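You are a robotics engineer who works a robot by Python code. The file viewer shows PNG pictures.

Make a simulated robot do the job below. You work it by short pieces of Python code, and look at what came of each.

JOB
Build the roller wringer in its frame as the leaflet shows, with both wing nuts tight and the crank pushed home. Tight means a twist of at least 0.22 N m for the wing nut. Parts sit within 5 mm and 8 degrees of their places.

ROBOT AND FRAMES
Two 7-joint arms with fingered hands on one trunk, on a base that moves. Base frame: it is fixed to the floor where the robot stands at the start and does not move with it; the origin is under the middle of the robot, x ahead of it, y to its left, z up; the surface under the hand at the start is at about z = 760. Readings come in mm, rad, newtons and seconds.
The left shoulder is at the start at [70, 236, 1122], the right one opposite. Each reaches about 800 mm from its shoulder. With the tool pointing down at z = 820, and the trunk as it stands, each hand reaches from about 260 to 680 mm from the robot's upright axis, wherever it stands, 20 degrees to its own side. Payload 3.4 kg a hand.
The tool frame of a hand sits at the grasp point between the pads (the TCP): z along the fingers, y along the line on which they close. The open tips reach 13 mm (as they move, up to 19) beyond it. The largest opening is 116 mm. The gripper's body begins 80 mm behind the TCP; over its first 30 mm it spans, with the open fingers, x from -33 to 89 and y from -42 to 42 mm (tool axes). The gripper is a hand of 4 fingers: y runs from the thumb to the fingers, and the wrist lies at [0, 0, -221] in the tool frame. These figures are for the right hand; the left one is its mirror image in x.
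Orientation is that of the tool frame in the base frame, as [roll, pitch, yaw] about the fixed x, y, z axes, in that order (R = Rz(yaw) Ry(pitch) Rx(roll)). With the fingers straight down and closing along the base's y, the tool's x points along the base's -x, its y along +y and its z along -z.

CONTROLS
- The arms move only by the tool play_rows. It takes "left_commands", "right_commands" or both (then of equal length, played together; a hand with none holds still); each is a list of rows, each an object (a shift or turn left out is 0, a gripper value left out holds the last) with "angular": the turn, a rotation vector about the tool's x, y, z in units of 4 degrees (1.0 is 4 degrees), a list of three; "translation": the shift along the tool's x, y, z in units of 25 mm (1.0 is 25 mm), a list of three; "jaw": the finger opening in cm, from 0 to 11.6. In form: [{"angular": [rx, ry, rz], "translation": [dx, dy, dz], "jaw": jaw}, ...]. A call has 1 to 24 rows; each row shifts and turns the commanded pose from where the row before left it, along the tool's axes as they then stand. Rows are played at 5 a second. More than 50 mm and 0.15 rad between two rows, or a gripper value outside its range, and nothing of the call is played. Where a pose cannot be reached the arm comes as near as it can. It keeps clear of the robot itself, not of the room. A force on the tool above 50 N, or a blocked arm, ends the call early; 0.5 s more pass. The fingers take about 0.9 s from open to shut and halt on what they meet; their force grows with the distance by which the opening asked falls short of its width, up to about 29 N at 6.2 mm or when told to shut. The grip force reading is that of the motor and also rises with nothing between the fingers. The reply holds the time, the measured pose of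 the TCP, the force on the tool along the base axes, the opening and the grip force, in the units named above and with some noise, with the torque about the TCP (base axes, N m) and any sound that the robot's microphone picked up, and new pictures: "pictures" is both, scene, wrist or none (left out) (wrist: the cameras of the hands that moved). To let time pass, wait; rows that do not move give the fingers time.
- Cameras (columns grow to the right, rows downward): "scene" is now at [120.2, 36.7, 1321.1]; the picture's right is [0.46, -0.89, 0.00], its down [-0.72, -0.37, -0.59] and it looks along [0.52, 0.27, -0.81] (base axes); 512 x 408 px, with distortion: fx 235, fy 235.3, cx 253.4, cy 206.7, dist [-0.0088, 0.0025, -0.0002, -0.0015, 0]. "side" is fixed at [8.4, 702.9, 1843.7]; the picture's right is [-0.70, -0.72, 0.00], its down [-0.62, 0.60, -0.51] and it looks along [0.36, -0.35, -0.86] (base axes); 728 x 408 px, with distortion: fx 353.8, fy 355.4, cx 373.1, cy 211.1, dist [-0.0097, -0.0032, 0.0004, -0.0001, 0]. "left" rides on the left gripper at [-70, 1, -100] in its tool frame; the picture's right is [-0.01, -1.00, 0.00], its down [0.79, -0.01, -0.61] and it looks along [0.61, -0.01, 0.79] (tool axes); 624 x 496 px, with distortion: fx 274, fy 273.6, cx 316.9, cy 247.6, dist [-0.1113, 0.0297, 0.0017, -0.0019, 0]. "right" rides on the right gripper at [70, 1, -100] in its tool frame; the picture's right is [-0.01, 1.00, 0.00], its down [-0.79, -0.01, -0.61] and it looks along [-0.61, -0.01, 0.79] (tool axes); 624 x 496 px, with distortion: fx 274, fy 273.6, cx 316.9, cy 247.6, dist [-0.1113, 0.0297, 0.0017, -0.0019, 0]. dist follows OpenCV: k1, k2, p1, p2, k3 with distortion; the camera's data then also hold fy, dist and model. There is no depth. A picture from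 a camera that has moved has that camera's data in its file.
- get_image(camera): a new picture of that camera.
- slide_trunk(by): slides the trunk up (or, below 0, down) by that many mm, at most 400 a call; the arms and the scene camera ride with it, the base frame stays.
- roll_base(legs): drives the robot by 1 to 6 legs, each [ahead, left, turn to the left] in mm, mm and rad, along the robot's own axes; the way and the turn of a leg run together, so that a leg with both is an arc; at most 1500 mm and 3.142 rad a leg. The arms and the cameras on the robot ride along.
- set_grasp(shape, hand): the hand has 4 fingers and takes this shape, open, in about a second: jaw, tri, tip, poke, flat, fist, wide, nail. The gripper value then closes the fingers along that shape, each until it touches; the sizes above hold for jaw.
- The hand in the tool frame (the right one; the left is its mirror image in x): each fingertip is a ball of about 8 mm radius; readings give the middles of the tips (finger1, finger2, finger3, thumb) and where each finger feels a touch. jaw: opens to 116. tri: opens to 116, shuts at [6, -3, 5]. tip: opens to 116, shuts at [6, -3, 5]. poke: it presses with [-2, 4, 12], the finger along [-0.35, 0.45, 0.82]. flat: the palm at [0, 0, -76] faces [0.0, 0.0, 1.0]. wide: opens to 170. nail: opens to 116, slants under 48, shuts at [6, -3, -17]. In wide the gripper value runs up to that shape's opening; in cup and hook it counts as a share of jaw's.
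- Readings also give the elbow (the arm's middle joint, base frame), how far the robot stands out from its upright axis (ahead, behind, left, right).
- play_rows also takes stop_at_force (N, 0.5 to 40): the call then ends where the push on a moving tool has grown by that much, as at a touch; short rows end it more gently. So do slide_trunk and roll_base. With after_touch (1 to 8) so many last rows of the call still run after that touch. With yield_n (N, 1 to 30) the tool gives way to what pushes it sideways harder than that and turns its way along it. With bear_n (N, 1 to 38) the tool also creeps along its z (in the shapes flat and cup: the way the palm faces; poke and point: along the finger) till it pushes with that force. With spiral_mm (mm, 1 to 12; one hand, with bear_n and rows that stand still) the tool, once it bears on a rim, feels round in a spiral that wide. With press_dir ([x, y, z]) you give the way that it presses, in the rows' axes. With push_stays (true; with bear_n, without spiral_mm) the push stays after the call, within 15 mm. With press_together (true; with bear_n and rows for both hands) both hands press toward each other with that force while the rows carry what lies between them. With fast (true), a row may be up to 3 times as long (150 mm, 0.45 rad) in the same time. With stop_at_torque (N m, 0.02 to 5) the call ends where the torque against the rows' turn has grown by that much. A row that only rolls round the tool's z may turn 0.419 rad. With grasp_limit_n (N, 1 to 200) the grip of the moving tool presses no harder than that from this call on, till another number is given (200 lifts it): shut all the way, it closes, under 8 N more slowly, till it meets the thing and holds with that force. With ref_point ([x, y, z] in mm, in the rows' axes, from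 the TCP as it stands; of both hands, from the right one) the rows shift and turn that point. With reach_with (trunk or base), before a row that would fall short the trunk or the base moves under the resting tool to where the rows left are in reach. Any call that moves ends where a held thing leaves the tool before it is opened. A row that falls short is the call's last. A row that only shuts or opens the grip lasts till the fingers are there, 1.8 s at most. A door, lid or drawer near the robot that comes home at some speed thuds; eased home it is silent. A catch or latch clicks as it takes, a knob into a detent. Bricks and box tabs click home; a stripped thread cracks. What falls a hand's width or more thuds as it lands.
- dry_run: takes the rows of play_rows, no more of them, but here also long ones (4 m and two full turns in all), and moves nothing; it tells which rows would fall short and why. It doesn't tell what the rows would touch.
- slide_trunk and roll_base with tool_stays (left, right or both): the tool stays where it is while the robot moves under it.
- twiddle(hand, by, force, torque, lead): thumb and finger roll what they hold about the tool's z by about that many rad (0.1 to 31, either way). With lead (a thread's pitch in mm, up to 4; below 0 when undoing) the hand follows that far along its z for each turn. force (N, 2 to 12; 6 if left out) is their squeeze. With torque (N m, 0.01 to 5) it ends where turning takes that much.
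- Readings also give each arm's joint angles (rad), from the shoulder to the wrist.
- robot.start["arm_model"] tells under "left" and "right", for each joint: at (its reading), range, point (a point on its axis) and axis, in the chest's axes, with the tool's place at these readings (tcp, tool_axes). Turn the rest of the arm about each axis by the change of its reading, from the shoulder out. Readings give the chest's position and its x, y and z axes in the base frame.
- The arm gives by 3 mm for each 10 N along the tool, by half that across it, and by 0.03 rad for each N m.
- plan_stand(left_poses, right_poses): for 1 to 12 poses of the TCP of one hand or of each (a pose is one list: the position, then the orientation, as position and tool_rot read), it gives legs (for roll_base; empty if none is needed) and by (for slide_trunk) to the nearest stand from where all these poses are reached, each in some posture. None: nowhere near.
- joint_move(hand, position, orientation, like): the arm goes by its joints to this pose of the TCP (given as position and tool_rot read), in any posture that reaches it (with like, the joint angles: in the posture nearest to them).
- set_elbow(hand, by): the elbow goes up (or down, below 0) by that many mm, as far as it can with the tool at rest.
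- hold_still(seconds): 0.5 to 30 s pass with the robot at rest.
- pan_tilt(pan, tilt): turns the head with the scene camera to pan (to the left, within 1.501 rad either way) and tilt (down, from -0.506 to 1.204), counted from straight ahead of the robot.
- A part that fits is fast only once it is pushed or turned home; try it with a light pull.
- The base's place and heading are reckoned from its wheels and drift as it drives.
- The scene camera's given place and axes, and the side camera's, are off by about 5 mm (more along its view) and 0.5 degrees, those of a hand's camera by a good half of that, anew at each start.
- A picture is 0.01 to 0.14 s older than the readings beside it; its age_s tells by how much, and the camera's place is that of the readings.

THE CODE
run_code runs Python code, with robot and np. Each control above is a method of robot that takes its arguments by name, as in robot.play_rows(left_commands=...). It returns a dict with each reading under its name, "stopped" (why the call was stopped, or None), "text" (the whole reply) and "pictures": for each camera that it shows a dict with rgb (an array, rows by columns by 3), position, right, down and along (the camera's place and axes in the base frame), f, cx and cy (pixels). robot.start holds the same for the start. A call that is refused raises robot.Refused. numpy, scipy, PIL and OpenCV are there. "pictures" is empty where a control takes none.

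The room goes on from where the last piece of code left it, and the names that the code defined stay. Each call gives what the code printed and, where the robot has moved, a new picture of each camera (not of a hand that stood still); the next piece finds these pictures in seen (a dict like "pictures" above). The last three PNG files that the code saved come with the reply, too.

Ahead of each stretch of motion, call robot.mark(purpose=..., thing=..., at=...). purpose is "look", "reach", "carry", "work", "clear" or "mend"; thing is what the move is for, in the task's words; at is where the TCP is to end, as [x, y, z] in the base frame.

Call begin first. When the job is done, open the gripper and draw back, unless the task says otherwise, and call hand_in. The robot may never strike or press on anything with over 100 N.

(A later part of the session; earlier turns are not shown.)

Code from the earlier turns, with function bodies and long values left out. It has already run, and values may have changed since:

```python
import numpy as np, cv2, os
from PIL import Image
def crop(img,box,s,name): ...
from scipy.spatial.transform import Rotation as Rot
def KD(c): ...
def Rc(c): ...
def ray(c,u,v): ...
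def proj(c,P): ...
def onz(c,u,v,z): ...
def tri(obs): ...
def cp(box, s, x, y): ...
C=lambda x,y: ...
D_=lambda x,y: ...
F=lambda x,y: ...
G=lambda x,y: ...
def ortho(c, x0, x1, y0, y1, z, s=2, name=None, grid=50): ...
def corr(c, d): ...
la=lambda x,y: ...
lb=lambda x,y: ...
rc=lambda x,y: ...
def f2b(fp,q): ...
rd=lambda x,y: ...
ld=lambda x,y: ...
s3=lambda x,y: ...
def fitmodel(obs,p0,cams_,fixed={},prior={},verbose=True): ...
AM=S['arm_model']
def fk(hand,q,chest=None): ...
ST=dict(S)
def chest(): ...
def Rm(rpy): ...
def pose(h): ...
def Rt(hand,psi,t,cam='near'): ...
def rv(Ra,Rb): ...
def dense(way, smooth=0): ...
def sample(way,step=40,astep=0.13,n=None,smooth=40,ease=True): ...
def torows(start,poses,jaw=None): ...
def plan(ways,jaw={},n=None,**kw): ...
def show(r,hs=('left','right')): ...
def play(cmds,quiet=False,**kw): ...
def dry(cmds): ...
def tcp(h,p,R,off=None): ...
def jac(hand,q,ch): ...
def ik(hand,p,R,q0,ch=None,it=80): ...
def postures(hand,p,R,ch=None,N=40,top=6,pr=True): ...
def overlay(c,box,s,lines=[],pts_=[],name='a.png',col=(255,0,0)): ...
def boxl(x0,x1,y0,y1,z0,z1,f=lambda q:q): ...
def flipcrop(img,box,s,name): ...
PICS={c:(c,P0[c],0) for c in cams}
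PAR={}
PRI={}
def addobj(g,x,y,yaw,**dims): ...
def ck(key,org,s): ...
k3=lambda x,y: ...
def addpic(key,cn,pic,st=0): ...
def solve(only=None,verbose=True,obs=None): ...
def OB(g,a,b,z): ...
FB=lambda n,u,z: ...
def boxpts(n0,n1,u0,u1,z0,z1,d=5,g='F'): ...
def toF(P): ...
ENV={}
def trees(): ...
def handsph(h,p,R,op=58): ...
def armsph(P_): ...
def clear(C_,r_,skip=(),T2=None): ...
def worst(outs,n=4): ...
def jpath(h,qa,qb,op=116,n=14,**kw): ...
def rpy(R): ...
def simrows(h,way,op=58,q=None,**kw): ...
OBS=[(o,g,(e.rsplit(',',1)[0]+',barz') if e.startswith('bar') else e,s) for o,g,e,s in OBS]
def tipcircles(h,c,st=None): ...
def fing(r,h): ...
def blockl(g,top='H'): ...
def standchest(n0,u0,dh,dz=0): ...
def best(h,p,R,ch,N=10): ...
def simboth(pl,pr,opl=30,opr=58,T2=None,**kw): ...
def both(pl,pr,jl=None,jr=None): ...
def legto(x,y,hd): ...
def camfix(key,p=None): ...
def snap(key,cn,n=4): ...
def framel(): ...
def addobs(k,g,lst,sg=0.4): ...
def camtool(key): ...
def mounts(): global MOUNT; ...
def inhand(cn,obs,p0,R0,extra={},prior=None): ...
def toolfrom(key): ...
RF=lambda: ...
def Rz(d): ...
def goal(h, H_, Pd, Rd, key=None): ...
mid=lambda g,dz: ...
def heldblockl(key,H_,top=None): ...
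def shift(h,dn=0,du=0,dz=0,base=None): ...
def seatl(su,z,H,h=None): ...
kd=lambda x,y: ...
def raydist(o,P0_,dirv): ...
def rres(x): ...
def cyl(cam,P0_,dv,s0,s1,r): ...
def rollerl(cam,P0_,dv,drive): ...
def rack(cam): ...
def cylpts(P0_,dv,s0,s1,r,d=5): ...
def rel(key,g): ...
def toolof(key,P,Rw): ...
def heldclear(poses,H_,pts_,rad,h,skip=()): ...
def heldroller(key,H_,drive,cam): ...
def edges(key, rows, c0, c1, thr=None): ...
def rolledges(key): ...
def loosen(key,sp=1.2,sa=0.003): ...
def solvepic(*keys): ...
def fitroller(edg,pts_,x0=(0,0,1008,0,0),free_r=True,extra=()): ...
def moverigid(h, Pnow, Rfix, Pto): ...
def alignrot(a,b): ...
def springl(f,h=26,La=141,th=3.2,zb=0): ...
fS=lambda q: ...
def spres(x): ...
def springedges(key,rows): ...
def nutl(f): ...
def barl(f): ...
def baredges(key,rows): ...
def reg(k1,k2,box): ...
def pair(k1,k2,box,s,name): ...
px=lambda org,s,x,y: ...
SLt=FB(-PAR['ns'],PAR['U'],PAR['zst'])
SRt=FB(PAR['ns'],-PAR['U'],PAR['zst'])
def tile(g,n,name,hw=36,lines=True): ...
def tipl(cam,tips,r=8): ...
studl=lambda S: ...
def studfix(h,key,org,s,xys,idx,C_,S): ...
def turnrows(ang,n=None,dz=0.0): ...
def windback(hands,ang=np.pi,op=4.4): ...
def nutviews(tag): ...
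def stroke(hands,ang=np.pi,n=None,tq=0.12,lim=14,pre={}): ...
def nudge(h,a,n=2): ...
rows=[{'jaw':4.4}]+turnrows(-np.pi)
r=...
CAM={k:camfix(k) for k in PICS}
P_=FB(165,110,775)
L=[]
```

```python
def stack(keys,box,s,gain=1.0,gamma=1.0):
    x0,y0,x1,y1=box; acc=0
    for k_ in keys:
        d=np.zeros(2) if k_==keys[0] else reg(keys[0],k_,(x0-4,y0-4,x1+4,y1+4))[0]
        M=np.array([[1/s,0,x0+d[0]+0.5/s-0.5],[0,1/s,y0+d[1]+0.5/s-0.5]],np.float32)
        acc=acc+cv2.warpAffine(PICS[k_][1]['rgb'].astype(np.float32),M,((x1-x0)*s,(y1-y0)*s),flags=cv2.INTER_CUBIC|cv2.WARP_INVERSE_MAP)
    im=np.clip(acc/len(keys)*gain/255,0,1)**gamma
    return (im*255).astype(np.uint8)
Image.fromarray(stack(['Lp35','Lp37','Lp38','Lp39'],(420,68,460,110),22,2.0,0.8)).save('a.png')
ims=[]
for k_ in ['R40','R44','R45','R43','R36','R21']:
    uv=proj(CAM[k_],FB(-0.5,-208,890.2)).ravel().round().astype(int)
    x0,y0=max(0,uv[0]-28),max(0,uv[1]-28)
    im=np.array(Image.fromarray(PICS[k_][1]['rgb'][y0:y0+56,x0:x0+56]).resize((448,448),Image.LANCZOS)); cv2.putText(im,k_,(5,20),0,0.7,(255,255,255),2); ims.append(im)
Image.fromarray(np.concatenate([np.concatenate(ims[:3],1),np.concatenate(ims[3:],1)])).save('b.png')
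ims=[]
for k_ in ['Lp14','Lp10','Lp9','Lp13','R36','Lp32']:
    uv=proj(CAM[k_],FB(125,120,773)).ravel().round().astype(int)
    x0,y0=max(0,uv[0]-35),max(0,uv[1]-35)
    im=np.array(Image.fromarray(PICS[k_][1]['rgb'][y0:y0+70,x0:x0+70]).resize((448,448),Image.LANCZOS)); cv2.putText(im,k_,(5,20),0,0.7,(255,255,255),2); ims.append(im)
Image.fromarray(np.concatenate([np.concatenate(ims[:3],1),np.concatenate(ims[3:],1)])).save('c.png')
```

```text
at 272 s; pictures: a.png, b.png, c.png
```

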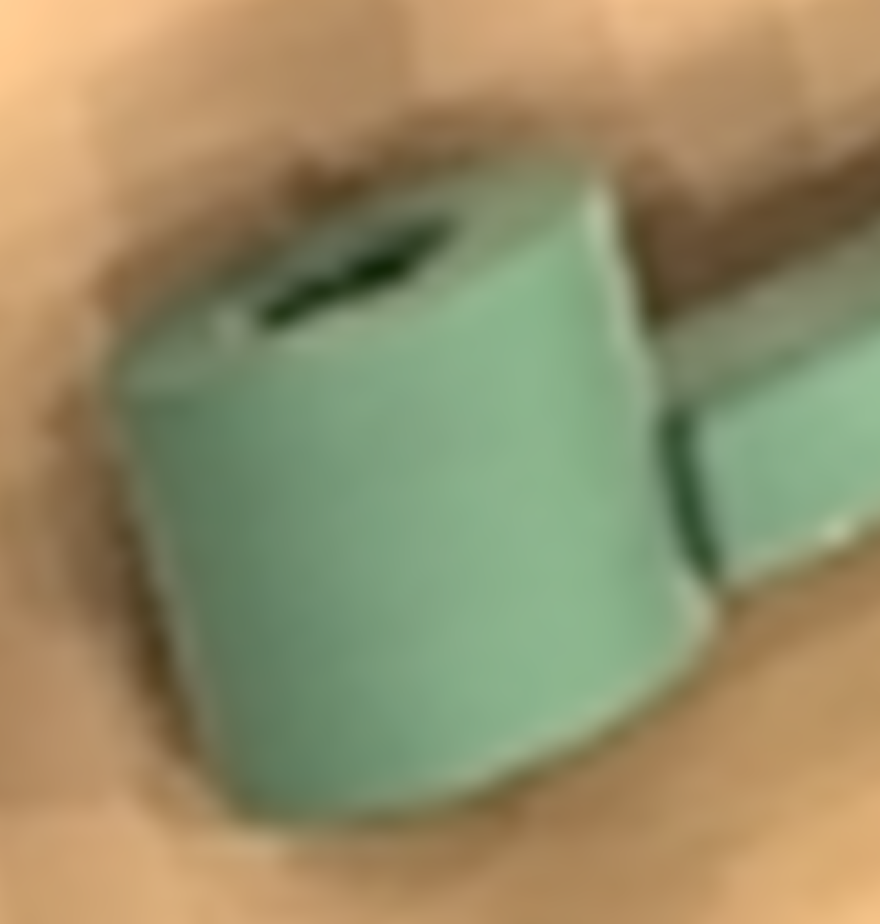

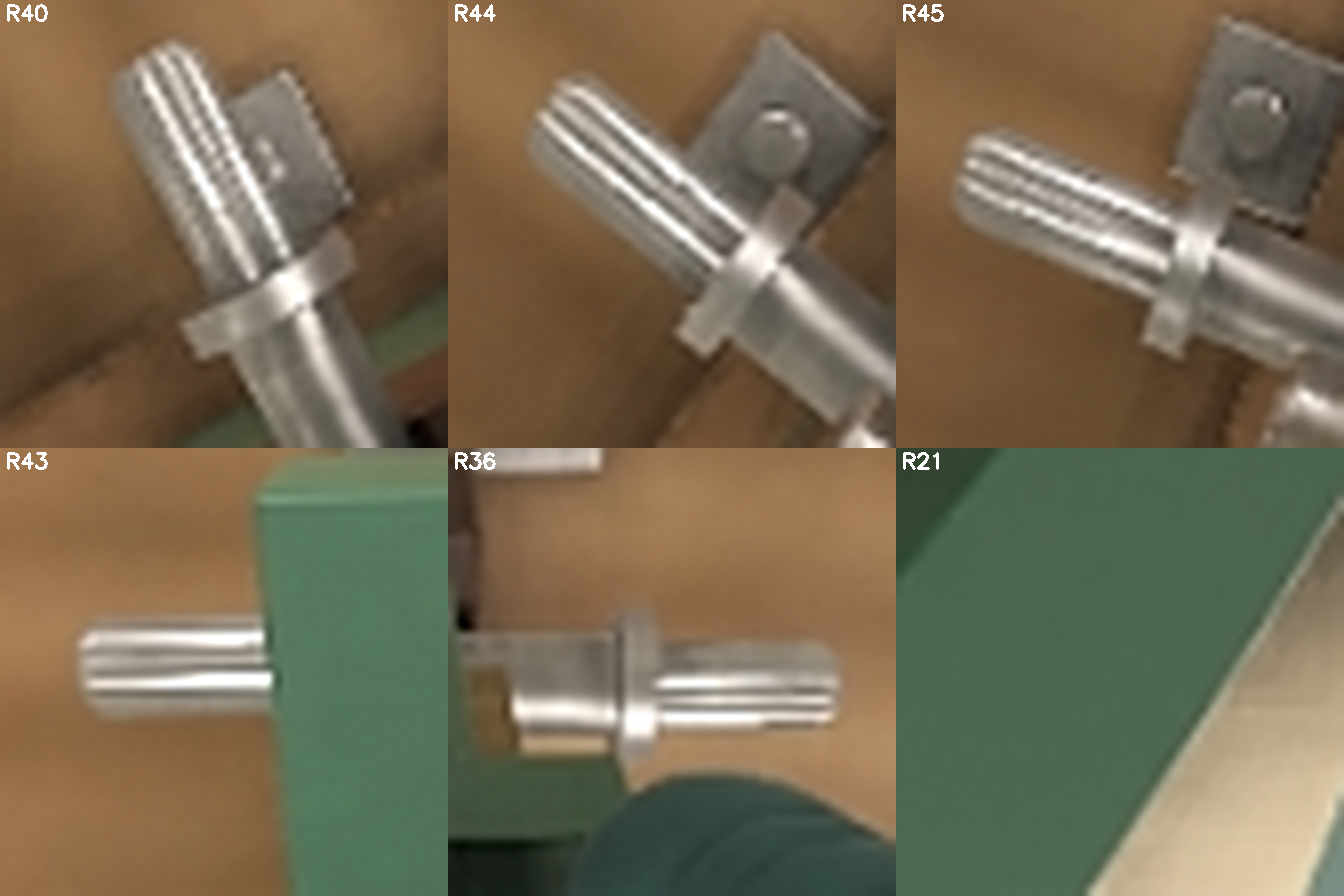

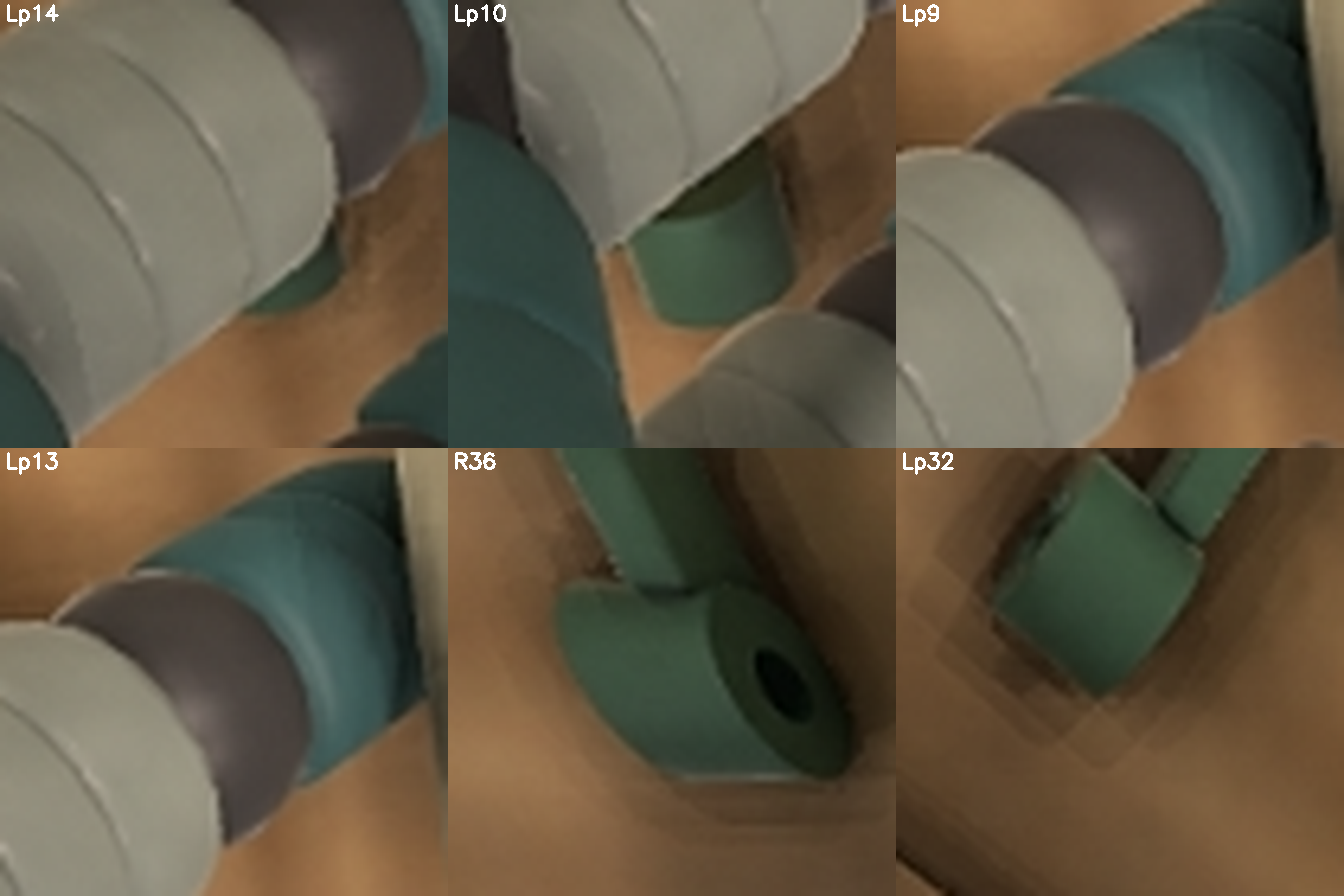

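```python
P_=FB(117,113,773); addobj('CK',P_[0],P_[1],0.229)
PAR.update(Kz=773.5,KL=24,Ka0=10,Ka1=105,Kt=8,Ky=0.5,Kw=9,Khx=95,Khy=-80,Kr=13)
addobs(ck('R30',(485,0),7),'CK',[((454,219),'(0,0,Kz)'),((509,288),'(Ka0,Ky,Kz+Kw)'),((570,250),'(Ka0,Ky+Kt,Kz+Kw)'),((555,770),'(Ka1,Ky,Kz+Kw)'),((603,752),'(Ka1,Ky+Kt,Kz+Kw)'),((115,945),'(Khx,Khy,Kz)')],0.5)
addobs(ck('Lp35',(410,35),8),'CK',[((212,361),'(0,KL,Kz)'),((331,412),'(Ka0,Ky+Kt,Kz+Kw)'),((345,477),'(Ka0,Ky,Kz+Kw)'),((966,108),'(Ka1,Ky+Kt,Kz+Kw)'),((980,168),'(Ka1,Ky,Kz+Kw)'),((890,105),'(Ka1,Ky+Kt,Kz-Kw)')],0.5)
addobs(ck('R25',(130,130),8),'CK',[((182,131),'(Khx,Khy,Kz)'),((263,607),'(Ka1,Ky,Kz+Kw)'),((272,649),'(Ka1,Ky+Kt,Kz+Kw)')],0.5)
PRI['Kz']=(773.6,0.7)
solve(only=['CK.','Kz','KL','Ka0','Ka1','Kt','Ky','Kw','Khx','Khy'],obs=[o for o in OBS if o[1]=='CK'])
def crankl(f):
    KL,Ka0,Ka1,Kt,Ky,Kw,Khx,Khy,Kr=[PAR[k] for k in 'KL Ka0 Ka1 Kt Ky Kw Khx Khy Kr'.split()]; g=lambda q:f(np.array(q,float)); L=boxl(Ka0,Ka1,Ky,Ky+Kt,-Kw,Kw,g)
    A=np.linspace(0,2*np.pi,25)
    for x,y,r_ in((0,0,Kr),(0,0,5),(0,KL,Kr),(0,KL,5),(Khx,Khy,8),(Khx,Khy+5,12.5),(Khx,-12,12.5)): L.append([g((x+r_*np.cos(a),y,r_*np.sin(a))) for a in A])
    return L
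KL_=crankl(lambda q:OB('CK',q[0],q[1],q[2]+PAR['Kz']))
overlay(CAM['Lp35'],(410,35,555,145),7,KL_,name='a.png')
overlay(CAM['R30'],(485,0,605,150),6,KL_,name='b.png')
print(toF(OB('CK',0,0,773)),np.degrees(PAR['CK.yaw'])-13.12,toF(OB('CK',PAR['Khx'],PAR['Khy'],773)))
# spigot
obs=[]
for k_,xy_t,xy_c in [('R40',(140,57),(262,283)),('R44',(550-448,98),(738-448,265)),('R45',(967-896,162),(1175-896,262)),('R43',(79,667-448),None),('R36',(841-448,684-448),(657-448,684-448))]:
    uv=proj(CAM[k_],FB(-0.5,-208,890.2)).ravel().round().astype(int); org=(max(0,uv[0]-28),max(0,uv[1]-28))
    print(k_,toF(onz(CAM[k_],*cp(org,8,*xy_t),890.2)), None if xy_c is None else toF(onz(CAM[k_],*cp(org,8,*xy_c),890.2)))
```

```text
{'CK.x': 549.4, 'CK.y': 498.4, 'CK.yaw': 0.203, 'Kz': 772.2, 'KL': 22.6, 'Ka0': 11.9, 'Ka1': 101.6, 'Kt': 8.8, 'Ky': 1.4, 'Kw': 9.2, 'Khx': 95.0, 'Khy': -81.1}
scene [-2.    1.92  3.13] [ 0.22 -0.28 -0.23]
left [0.58 0.36 2.71] [-0.33 -0.05 -0.03]
right [ 1.42 -0.77 -3.13] [ 0.13  0.17 -0.1 ]
side [ 0.97 -3.18  0.74] [ 0.03  0.23 -0.19]
R30 rms 0.56 []
Lp35 rms 0.69 []
R25 rms 0.38 []
[117.58 108.06 773.  ] -1.4665465816877372 [210.52  24.55 773.  ]
R40 [  -0.69 -225.06  890.2 ] [  -1.13 -201.87  890.2 ]
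R44 [  -1.96 -224.4   890.2 ] [  -1.21 -201.14  890.2 ]
R45 [  -0.84 -224.19  890.2 ] [   0.3  -201.97  890.2 ]
R43 [  -1.65 -223.56  890.2 ] None
R36 [  -1.31 -227.07  890.2 ] [  -1.34 -205.46  890.2 ]
at 272 s; pictures: a.png, b.png
```

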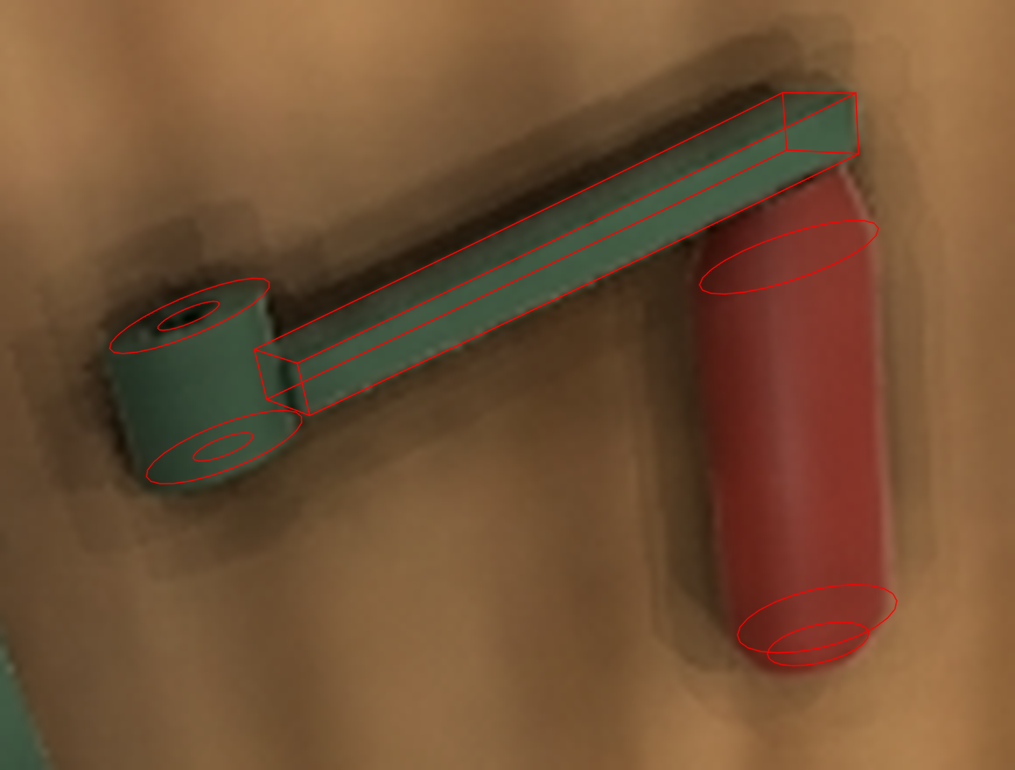

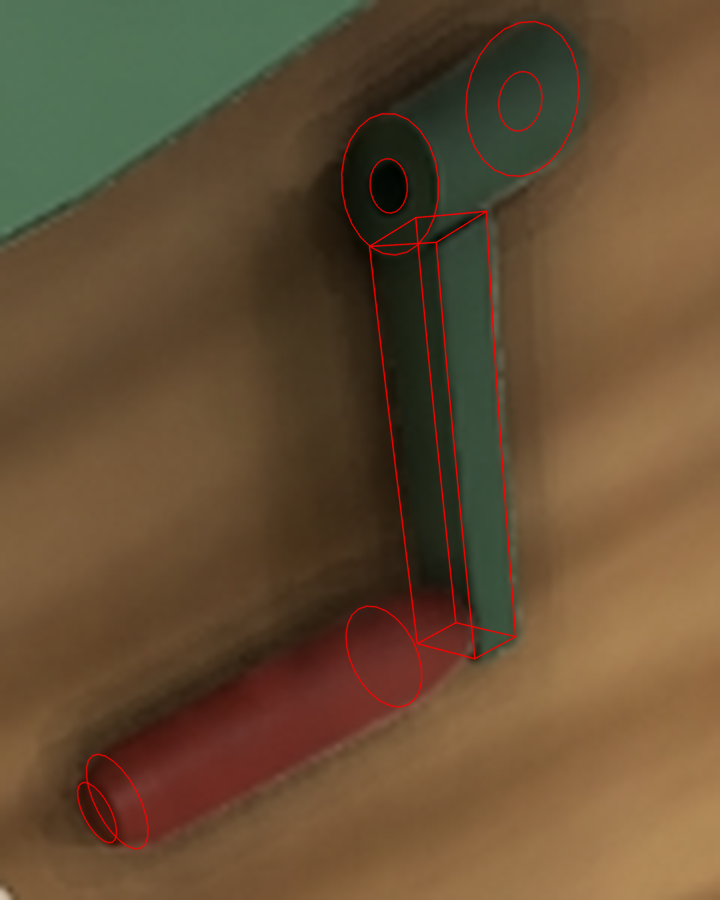

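```python
ENV['nuts']=np.array([S+[r_*np.cos(a),r_*np.sin(a),z] for S,a0 in((SLt,-57+7),(SRt,36+4)) for a in np.radians([a0,a0+180]) for r_ in(0,8,14,19,23) for z in(-10,0,9.5)]); trees()
print(ST['robot x, y, heading'],chest())
```

```text
[64.9, 146.3, 0.313] (array([  69.3,  147.2, 1219.9]), array([[ 0.95, -0.31,  0.  ],
       [ 0.31,  0.95,  0.  ],
       [-0.  , -0.  ,  1.  ]]))
at 272 s; pictures: none, as the robot has not moved
```

```python
bx0,by0,bh0=ST['robot x, y, heading']; c0,Rch0=chest()
def stand(dn,du,dth,dz):
    o=np.array([bx0,by0,0]); Rr=Rz(dth); return (o+Rr@(c0-o)+RF()@np.array([dn,du,dz],float),Rr@Rch0)
KY=np.degrees(PAR['CK.yaw']); XG=44.0
def kpose(alpha): # crank frame on the spigot: x along the arm, y along +u
    return RF()@Rot.from_rotvec([0,np.radians(alpha),0]).as_matrix()
Rpick=Rt('left',KY,0); Ppick=OB('CK',XG,5.8,PAR['Kz']+5.0)
HK=(Rpick.T@(OB('CK',0,0,PAR['Kz'])-Ppick),Rpick.T@Rz(KY))
def kgoal(u,alpha,dn=0,dz=0): return goal('left',HK,FB(-1+dn,u,890.2+dz),kpose(alpha))
def trace(h,way,ch,q,op,**kw):
    outs=[];em=0;mg=9
    lim=np.array(AM[h]['range'])
    for p,R in sample(way,step=25,astep=0.1,ease=False):
        q,e,P_=ik(h,p,R,q,ch,it=25); em=max(em,e); a,b=handsph(h,p,R,op); c_,d_=armsph(P_); outs.append(clear(np.r_[a,c_],np.r_[b,d_],**kw)); mg=min(mg,np.minimum(q-lim[:,0],lim[:,1]-q).min())
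    return q,em,mg,worst(outs,3),toF(P_[3]).round()
for st in [(0,0,-25,0),(0,0,-25,50),(0,0,-35,0),(0,0,-35,60),(40,0,-25,50),(40,-80,-15,30),(40,-150,-5,0),(60,-100,-10,40),(50,50,-35,70)]:
    ch=stand(*st); q=np.array(ST['left_joint angles']); p0,R0_,_=fk('left',q,ch)
    above=(Ppick+[0,0,300],Rpick)
    q1,e1,m1,w1,el1=trace('left',[(p0+[0,0,50],R0_),above,(Ppick,Rpick)],ch,q,26,skip=('table',))
    g1=kgoal(-255,22); g2=kgoal(-224,22)
    q2,e2,m2,w2,el2=trace('left',[(Ppick,Rpick),above,(g1[0]+[0,0,200],Rpick),g1,g2],ch,q1,9,skip=('table',))
    print(st,'pick %.3f m%.2f'%(e1,m1),w1,el1,'| place %.3f m%.2f'%(e2,m2),w2,el2,q2)
```

```text
(0, 0, -25, 0) pick 0.000 m0.14 [('bar', 9), ('nuts', 12), ('postL', 19)] [ -85.  234. 1130.] | place 0.000 m0.12 [('ro1', 8), ('postR', 8), ('LB', 16)] [ -31.   41. 1120.] [ 1.16  0.33 -1.33  1.12  1.53 -1.66 -0.45]
(0, 0, -25, 50) pick 0.000 m0.15 [('bar', 16), ('nuts', 22), ('postL', 27)] [ -80.  212. 1156.] | place 0.000 m0.21 [('ro1', 8), ('postR', 8), ('LB', 16)] [ -41.   29. 1151.] [ 1.1   0.27 -1.36  0.99  1.48 -1.58 -0.53]
(0, 0, -35, 0) pick 0.000 m0.14 [('bar', 23), ('postL', 34), ('nuts', 36)] [ -62.  230. 1169.] | place 0.000 m0.12 [('ro1', 8), ('postR', 8), ('LB', 16)] [   2.   58. 1122.] [ 1.11  0.65 -1.31  1.4   1.58 -1.61 -0.34]
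(0, 0, -35, 60) pick 0.000 m0.15 [('bar', 32), ('plate', 41), ('postL', 44)] [ -51.  206. 1197.] | place 0.000 m0.24 [('ro1', 8), ('postR', 8), ('LB', 16)] [  -7.   46. 1161.] [ 1.03  0.59 -1.35  1.27  1.53 -1.5  -0.42]
(40, 0, -25, 50) pick 0.000 m0.15 [('bar', 25), ('postL', 36), ('nuts', 40)] [ -56.  241. 1170.] | place 0.000 m0.21 [('ro1', 8), ('postR', 8), ('LB', 16)] [  -1.   52. 1145.] [ 1.07  0.36 -1.39  1.23  1.49 -1.55 -0.38]
(40, -80, -15, 30) pick 0.000 m0.14 [('bar', 8), ('nuts', 8), ('postL', 20)] [ -98.  185. 1140.] | place 0.000 m0.17 [('ro1', 8), ('postR', 8), ('LB', 16)] [ -34.   37. 1134.] [ 1.1   0.36 -1.41  1.29  1.49 -1.62 -0.48]
(40, -150, -5, 0) pick 0.000 m0.13 [('bar', -18), ('nuts', -1), ('postL', 18)] [-123.  112. 1109.] | place 0.000 m0.10 [('bar', 0), ('nuts', 6), ('ro1', 8)] [ -72.   12. 1117.] [ 1.16  0.3  -1.39  1.27  1.5  -1.72 -0.61]
(60, -100, -10, 40) pick 0.000 m0.14 [('nuts', 7), ('bar', 8), ('postL', 20)] [-102.  172. 1141.] | place 0.000 m0.18 [('ro1', 8), ('postR', 8), ('LB', 16)] [ -37.   34. 1138.] [ 1.09  0.31 -1.44  1.3   1.47 -1.61 -0.5 ]
(50, 50, -35, 70) pick 0.000 m0.15 [('plate', 41), ('bar', 42), ('ro2', 48)] [  -4.  260. 1208.] | place 0.000 m0.25 [('ro1', 8), ('postR', 8), ('LB', 16)] [  35.   64. 1158.] [ 1.01  0.46 -1.38  1.29  1.49 -1.46 -0.28]
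at 272 s; pictures: none, as the robot has not moved
```

```python
XG=47.0
Ppick=OB('CK',XG,5.8,PAR['Kz']+5.0); HK=(Rpick.T@(OB('CK',0,0,PAR['Kz'])-Ppick),Rpick.T@Rz(KY))
def rpush(u,tilt=20,dn=0,dz=0):
    R=Rt('right',13.12+90,90-tilt); return (FB(-1+dn,u,890.2+dz)-RF()@np.array([0,8,0])-R@np.array([19,0,4.5]),R)
print(RF().T@rpush(-224)[1])
for st in [(30,0,-35,0),(45,0,-35,0),(30,20,-40,0),(45,30,-38,0),(45,30,-38,30)]:
    q=np.array(ST['left_joint angles']); pL,RL=pose('left')
    for f in np.linspace(0,1,9)[1:]:
        ch=stand(*(np.array(st)*f)); q,e,_=ik('left',pL+[0,0,50],RL,q,ch,it=40)
    above=(Ppick+[0,0,290],Rpick)
    q1,e1,m1,w1,el1=trace('left',[(pL+[0,0,50],RL),above,(Ppick,Rpick)],ch,q,26,skip=('table',))
    g1=kgoal(-255,28); g2=kgoal(-224,28)
    q2,e2,m2,w2,el2=trace('left',[(Ppick,Rpick),above,(g1[0]+[0,0,200],Rpick),g1,g2],ch,q1,9,skip=('table',))
    qr=np.array(ST['right_joint angles']); p0,R0_,_=fk('right',qr,ch)
    q3,e3,m3,w3,el3=trace('right',[(p0+[0,0,50],R0_),rpush(-370),rpush(-224)],ch,qr,2)
    print(st,'e %.3f'%e,q,'\n  pick %.3f m%.2f'%(e1,m1),w1,el1,'\n  place %.3f m%.2f'%(e2,m2),w2,el2,q2,'\n  push %.3f m%.2f'%(e3,m3),w3,el3,q3)
```

```text
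[[ 0.   -1.   -0.  ]
 [-0.34 -0.    0.94]
 [-0.94  0.   -0.34]]
(30, 0, -35, 0) e 0.000 [ 1.45  2.44 -1.19  2.45  1.86 -1.68 -2.22] 
  pick 0.000 m0.10 [('bar', 31), ('nuts', 32), ('postL', 41)] [ -45.  244. 1177.] 
  place 0.000 m0.07 [('ro1', 10), ('bar', 11), ('postR', 12)] [  23.   58. 1101.] [ 1.    0.63 -1.2   1.41  1.59 -1.67 -0.33] 
  push 0.000 m0.37 [('ro1', 0), ('LB', 30), ('postR', 35)] [-291. -504. 1054.] [ 0.89  0.21 -1.24  1.1  -0.98  1.23 -0.06]
(45, 0, -35, 0) e 0.000 [ 1.47  2.5  -1.19  2.5   1.88 -1.69 -2.24] 
  pick 0.000 m0.05 [('nuts', 32), ('bar', 34), ('postL', 41)] [ -35.  250. 1183.] 
  place 0.000 m0.07 [('ro1', 10), ('bar', 10), ('postR', 12)] [  36.   64. 1098.] [ 0.98  0.65 -1.2   1.48  1.58 -1.65 -0.28] 
  push 0.000 m0.37 [('ro1', 0), ('LB', 30), ('postR', 35)] [-288. -515. 1051.] [ 0.87  0.27 -1.25  1.2  -0.98  1.2  -0.04]
(30, 20, -40, 0) e 0.002 [ 1.51  2.57 -1.21  2.5   1.87 -1.71 -2.21] 
  pick 0.000 m0.05 [('nuts', 32), ('bar', 39), ('postL', 41)] [ -27.  248. 1193.] 
  place 0.000 m0.08 [('ro1', 10), ('postR', 12), ('bar', 17)] [  38.   64. 1105.] [ 0.98  0.72 -1.19  1.46  1.61 -1.63 -0.29] 
  push 0.000 m0.33 [('ro1', 0), ('LB', 30), ('postR', 35)] [-295. -464. 1062.] [ 0.92  0.07 -1.22  0.9  -1.    1.35 -0.13]
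(45, 30, -38, 0) e 0.070 [ 1.49  2.54 -1.18  2.51  1.9  -1.7  -2.16] 
  pick 0.015 m0.00 [('nuts', 32), ('bar', 39), ('postL', 41)] [ -20.  266. 1187.] 
  place 0.000 m0.06 [('ro1', 10), ('bar', 11), ('postR', 12)] [  44.   68. 1096.] [ 0.97  0.63 -1.18  1.44  1.57 -1.65 -0.25] 
  push 0.000 m0.37 [('ro1', 0), ('LB', 30), ('postR', 35)] [-294. -480. 1056.] [ 0.89  0.22 -1.23  1.07 -0.97  1.31 -0.1 ]
(45, 30, -38, 30) e 0.115 [ 1.46  2.57 -1.3   2.51  1.8  -1.59 -2.17] 
  pick 0.060 m0.00 [('nuts', 32), ('postL', 41), ('bar', 43)] [ -11.  254. 1204.] 
  place 0.000 m0.17 [('ro1', 10), ('postR', 12), ('bar', 18)] [  45.   63. 1127.] [ 1.    0.62 -1.29  1.38  1.6  -1.55 -0.3 ] 
  push 0.000 m0.36 [('ro1', 0), ('LB', 30), ('postR', 35)] [-289. -466. 1079.] [ 0.87  0.16 -1.24  0.95 -0.98  1.32 -0.19]
at 272 s; pictures: none, as the robot has not moved
```

```python
for st in [(35,0,-33,45),(40,0,-33,45),(40,0,-30,45)]:
    q=np.array(ST['left_joint angles']); pL,RL=pose('left')
    above=(OB('CK',XG-10,8,1072),Rpick)
    q,e0,m0,w0,el0=trace('left',[(pL+[0,0,45],RL),above],stand(0,0,0,45),q,36)
    for f in np.linspace(0,1,9)[1:]:
        ch=stand(st[0]*f,st[1]*f,st[2]*f,45); q,e,_=ik('left',*above,q,ch,it=40)
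    q1,e1,m1,w1,el1=trace('left',[above,(Ppick,Rpick)],ch,q,26,skip=('table',))
    g1=kgoal(-255,28); g2=kgoal(-224,28)
    q2,e2,m2,w2,el2=trace('left',[(Ppick,Rpick),(Ppick+[0,0,290],Rpick),(FB(70,-255,1075),Rpick),g1,g2],ch,q1,9,skip=('table',))
    qr=np.array(ST['right_joint angles']); p0,R0_,_=fk('right',qr,ch)
    q3,e3,m3,w3,el3=trace('right',[(p0,R0_),rpush(-330,25),rpush(-224,25)],ch,qr,2)
    print(st,'out',m0.round(2),w0,'e %.3f'%e,q,'\n  pick %.3f m%.2f'%(e1,m1),w1,el1,'\n  place %.3f m%.2f'%(e2,m2),w2,el2,q2,'\n  push %.3f m%.2f'%(e3,m3),w3,el3,q3, toF(p0))
# where the column and the table's near edge are
for xy in[(330,408),(440,222),(490,140)]: print(toF(onz(CAM['Sd4'],*xy,760.5)))
snap('Sd5','side',2); crop(PICS['Sd5'][1]['rgb'],(360,130,660,408),3.5,'a.png')
```

```text
(35, 0, -33, 45) out 0.23 [('nuts', 29), ('postL', 38), ('bar', 39)] e 0.000 [ 1.18  1.68 -1.13  1.88  1.63 -1.61 -0.89] 
  pick 0.000 m0.47 [('bar', 37), ('plate', 43), ('postL', 47)] [ -36.  233. 1194.] 
  place 0.000 m0.19 [('ro1', 11), ('postR', 12), ('bar', 18)] [  17.   49. 1135.] [ 0.99  0.54 -1.29  1.28  1.56 -1.58 -0.41] 
  push 0.000 m0.45 [('ro1', 0), ('LB', 27), ('postR', 32)] [-282. -505. 1094.] [ 0.86  0.25 -1.3   1.1  -1.02  1.16 -0.09] [ -42.22 -406.69 1073.61]
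(40, 0, -33, 45) out 0.23 [('nuts', 29), ('postL', 38), ('bar', 39)] e 0.000 [ 1.18  1.7  -1.13  1.9   1.64 -1.61 -0.89] 
  pick 0.000 m0.47 [('bar', 38), ('plate', 43), ('postL', 48)] [ -33.  236. 1196.] 
  place 0.000 m0.19 [('ro1', 11), ('postR', 12), ('bar', 18)] [  21.   52. 1134.] [ 0.98  0.55 -1.3   1.3   1.56 -1.57 -0.39] 
  push 0.000 m0.45 [('ro1', 0), ('LB', 27), ('postR', 32)] [-281. -509. 1093.] [ 0.86  0.27 -1.31  1.13 -1.02  1.15 -0.08] [ -37.22 -406.69 1073.61]
(40, 0, -30, 45) out 0.23 [('nuts', 29), ('postL', 38), ('bar', 39)] e 0.000 [ 1.2   1.59 -1.11  1.87  1.6  -1.65 -0.87] 
  pick 0.000 m0.43 [('bar', 33), ('postL', 43), ('plate', 43)] [ -42.  240. 1183.] 
  place 0.000 m0.19 [('ro1', 11), ('postR', 12), ('bar', 18)] [  12.   47. 1133.] [ 1.01  0.45 -1.31  1.22  1.55 -1.59 -0.42] 
  push 0.000 m0.45 [('ro1', 0), ('LB', 27), ('postR', 32)] [-277. -522. 1094.] [ 0.85  0.36 -1.31  1.22 -1.    1.11 -0.07] [ -22.97 -387.62 1073.61]
[-257.69  465.55  760.5 ]
[-244.28 -200.61  760.5 ]
[-241.09 -646.15  760.5 ]
at 272 s; pictures: a.png
```

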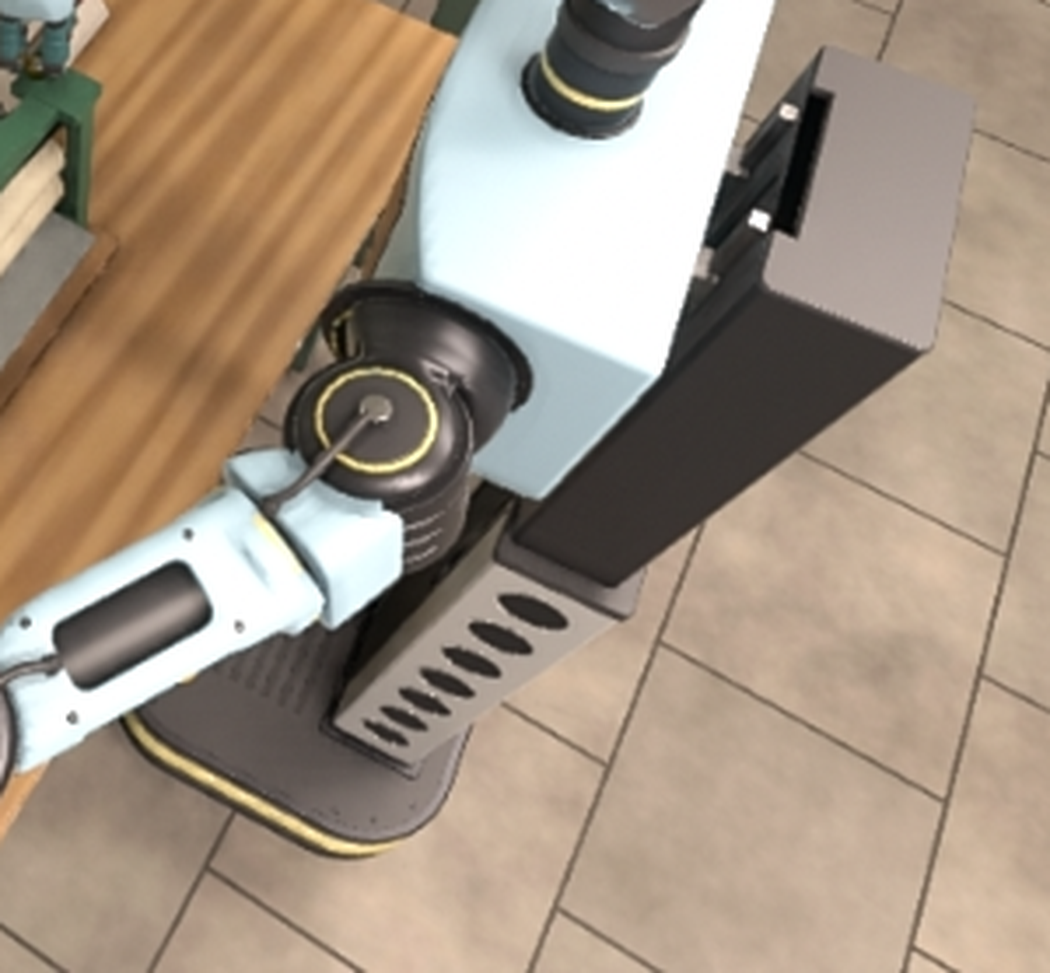

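```python
robot.mark(purpose='clear',thing='both wing nuts',at=(pose('right')[0]+[0,0,45]).round().tolist())
r=robot.play_rows(right_commands=[{'jaw':3.0}]); ST.update(r)
r=robot.slide_trunk(by=45); ST.update(r); show(r,['left','right'])
snap('R46','right',2); snap('Lp46','left',2)
robot.mark(purpose='reach',thing='crank',at=Ppick.round().tolist())
above=(OB('CK',XG-10,8,1072),Rpick)
pl=sample([pose('left'),above],step=35,astep=0.14)
r=play({'left_commands':torows(pose('left'),pl,30)})
o=FB(0,0,0); tx=np.array([bx0,by0,0])+RF()@np.array([35,0,0.])
leg=legto(tx[0],tx[1],bh0+np.radians(-33)); print(leg)
snap('Lp47','left',3); snap('Sc21','scene',4)
crop(PICS['Sc21'][1]['rgb'],(205,140,415,310),5,'a.png')
```

```text
t 275.0 stopped: None
left p [401.6, 523.1, 1072.0] rpy [-179.7   -0.3  -57.1] F [0.3, 0.1, -0.4] M [-0.01, -0.02, 0.0] open 37.2 g 0.1
   q [1.3, 1.093, -1.175, 1.998, 1.513, -1.752, -2.005] elbow [130.9, 657.5, 1239.3]
right p [517.8, 210.2, 1071.8] rpy [ 179.9    0.  -143.3] F [-0.1, 1.0, -0.1] M [0.0, -0.02, -0.01] open 30.6 g 0.0
   q [1.602, 0.548, -1.525, 1.775, -1.532, 1.623, 2.468] elbow [477.9, -92.5, 1273.7]
t 277.5 stopped: None
left p [583.4, 513.0, 1073.2] rpy [180.   -0.1  11.4] F [0.3, 0.3, 0.4] M [0.0, -0.01, 0.02] open 28.9 g 0.0
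   q [1.44, 0.415, -1.201, 1.007, 1.293, -1.766, -1.14] elbow [285.3, 553.4, 1246.3]
  > left joints allow a turn about the tool's z of: [1.745, -4.189]
[34.75469982710196, 7.1794108264469365, -0.5759586531581288]
at 277 s; pictures: scene, right, left, side, a.png
```

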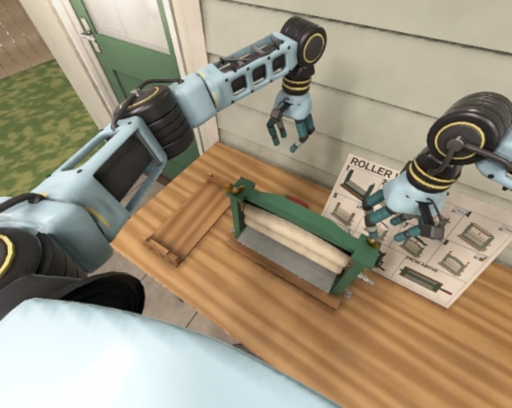

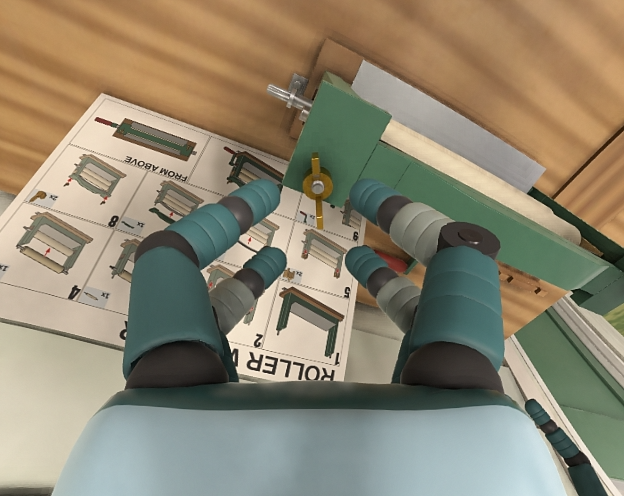

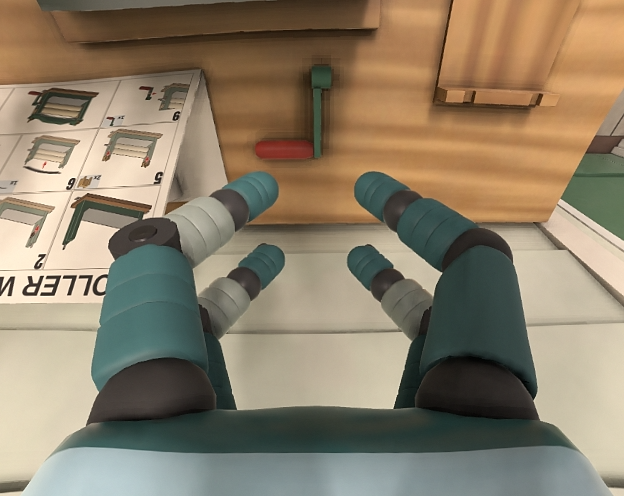

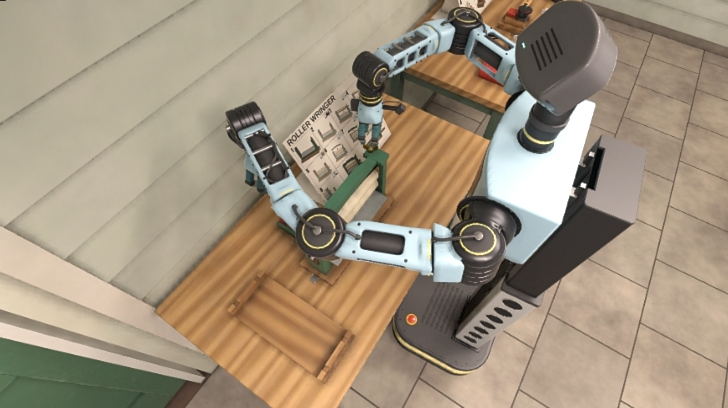

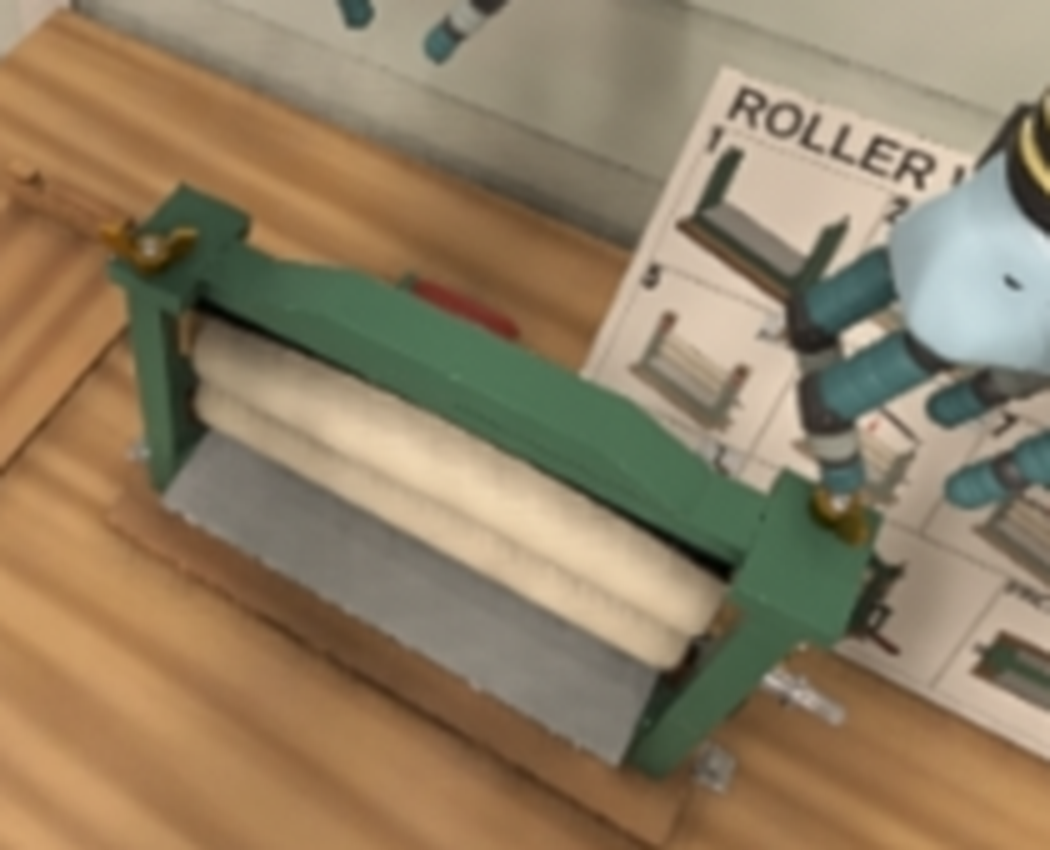

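```python
r=robot.roll_base(legs=[leg],tool_stays='left'); ST.update(r); show(r,['left','right']); print(r['robot x, y, heading'])
snap('Lp48','left',4); snap('Sc22','scene',4); snap('R47','right',4)
CAM={k:camfix(k) for k in PICS}
BL=barl(lambda q:FB(q[0],q[1],PAR['zt']+q[2]))
overlay(CAM['Lp48'],(230,30,400,180),6,KL_,name='a.png')
overlay(CAM['Sc22'],(40,120,340,380),4,BL+framel(),name='b.png')
```

```text
t 282.6 stopped: None
left p [580.6, 514.3, 1072.6] rpy [179.9  -0.1  11.5] F [0.0, 0.6, 0.6] M [0.01, 0.02, 0.01] open 28.9 g 0.1
   q [1.164, 1.695, -1.094, 1.902, 1.641, -1.62, -0.887] elbow [293.5, 628.5, 1278.2]
right p [512.4, -37.1, 1072.7] rpy [-180.     0.1 -175.8] F [-0.8, -1.3, 0.0] M [0.04, -0.01, 0.0] open 30.6 g 0.0
   q [1.611, 0.548, -1.518, 1.775, -1.522, 1.634, 2.47] elbow [315.5, -272.1, 1275.4]
[97.2, 152.9, -0.264]
at 283 s; pictures: scene, right, left, side, a.png, b.png
```

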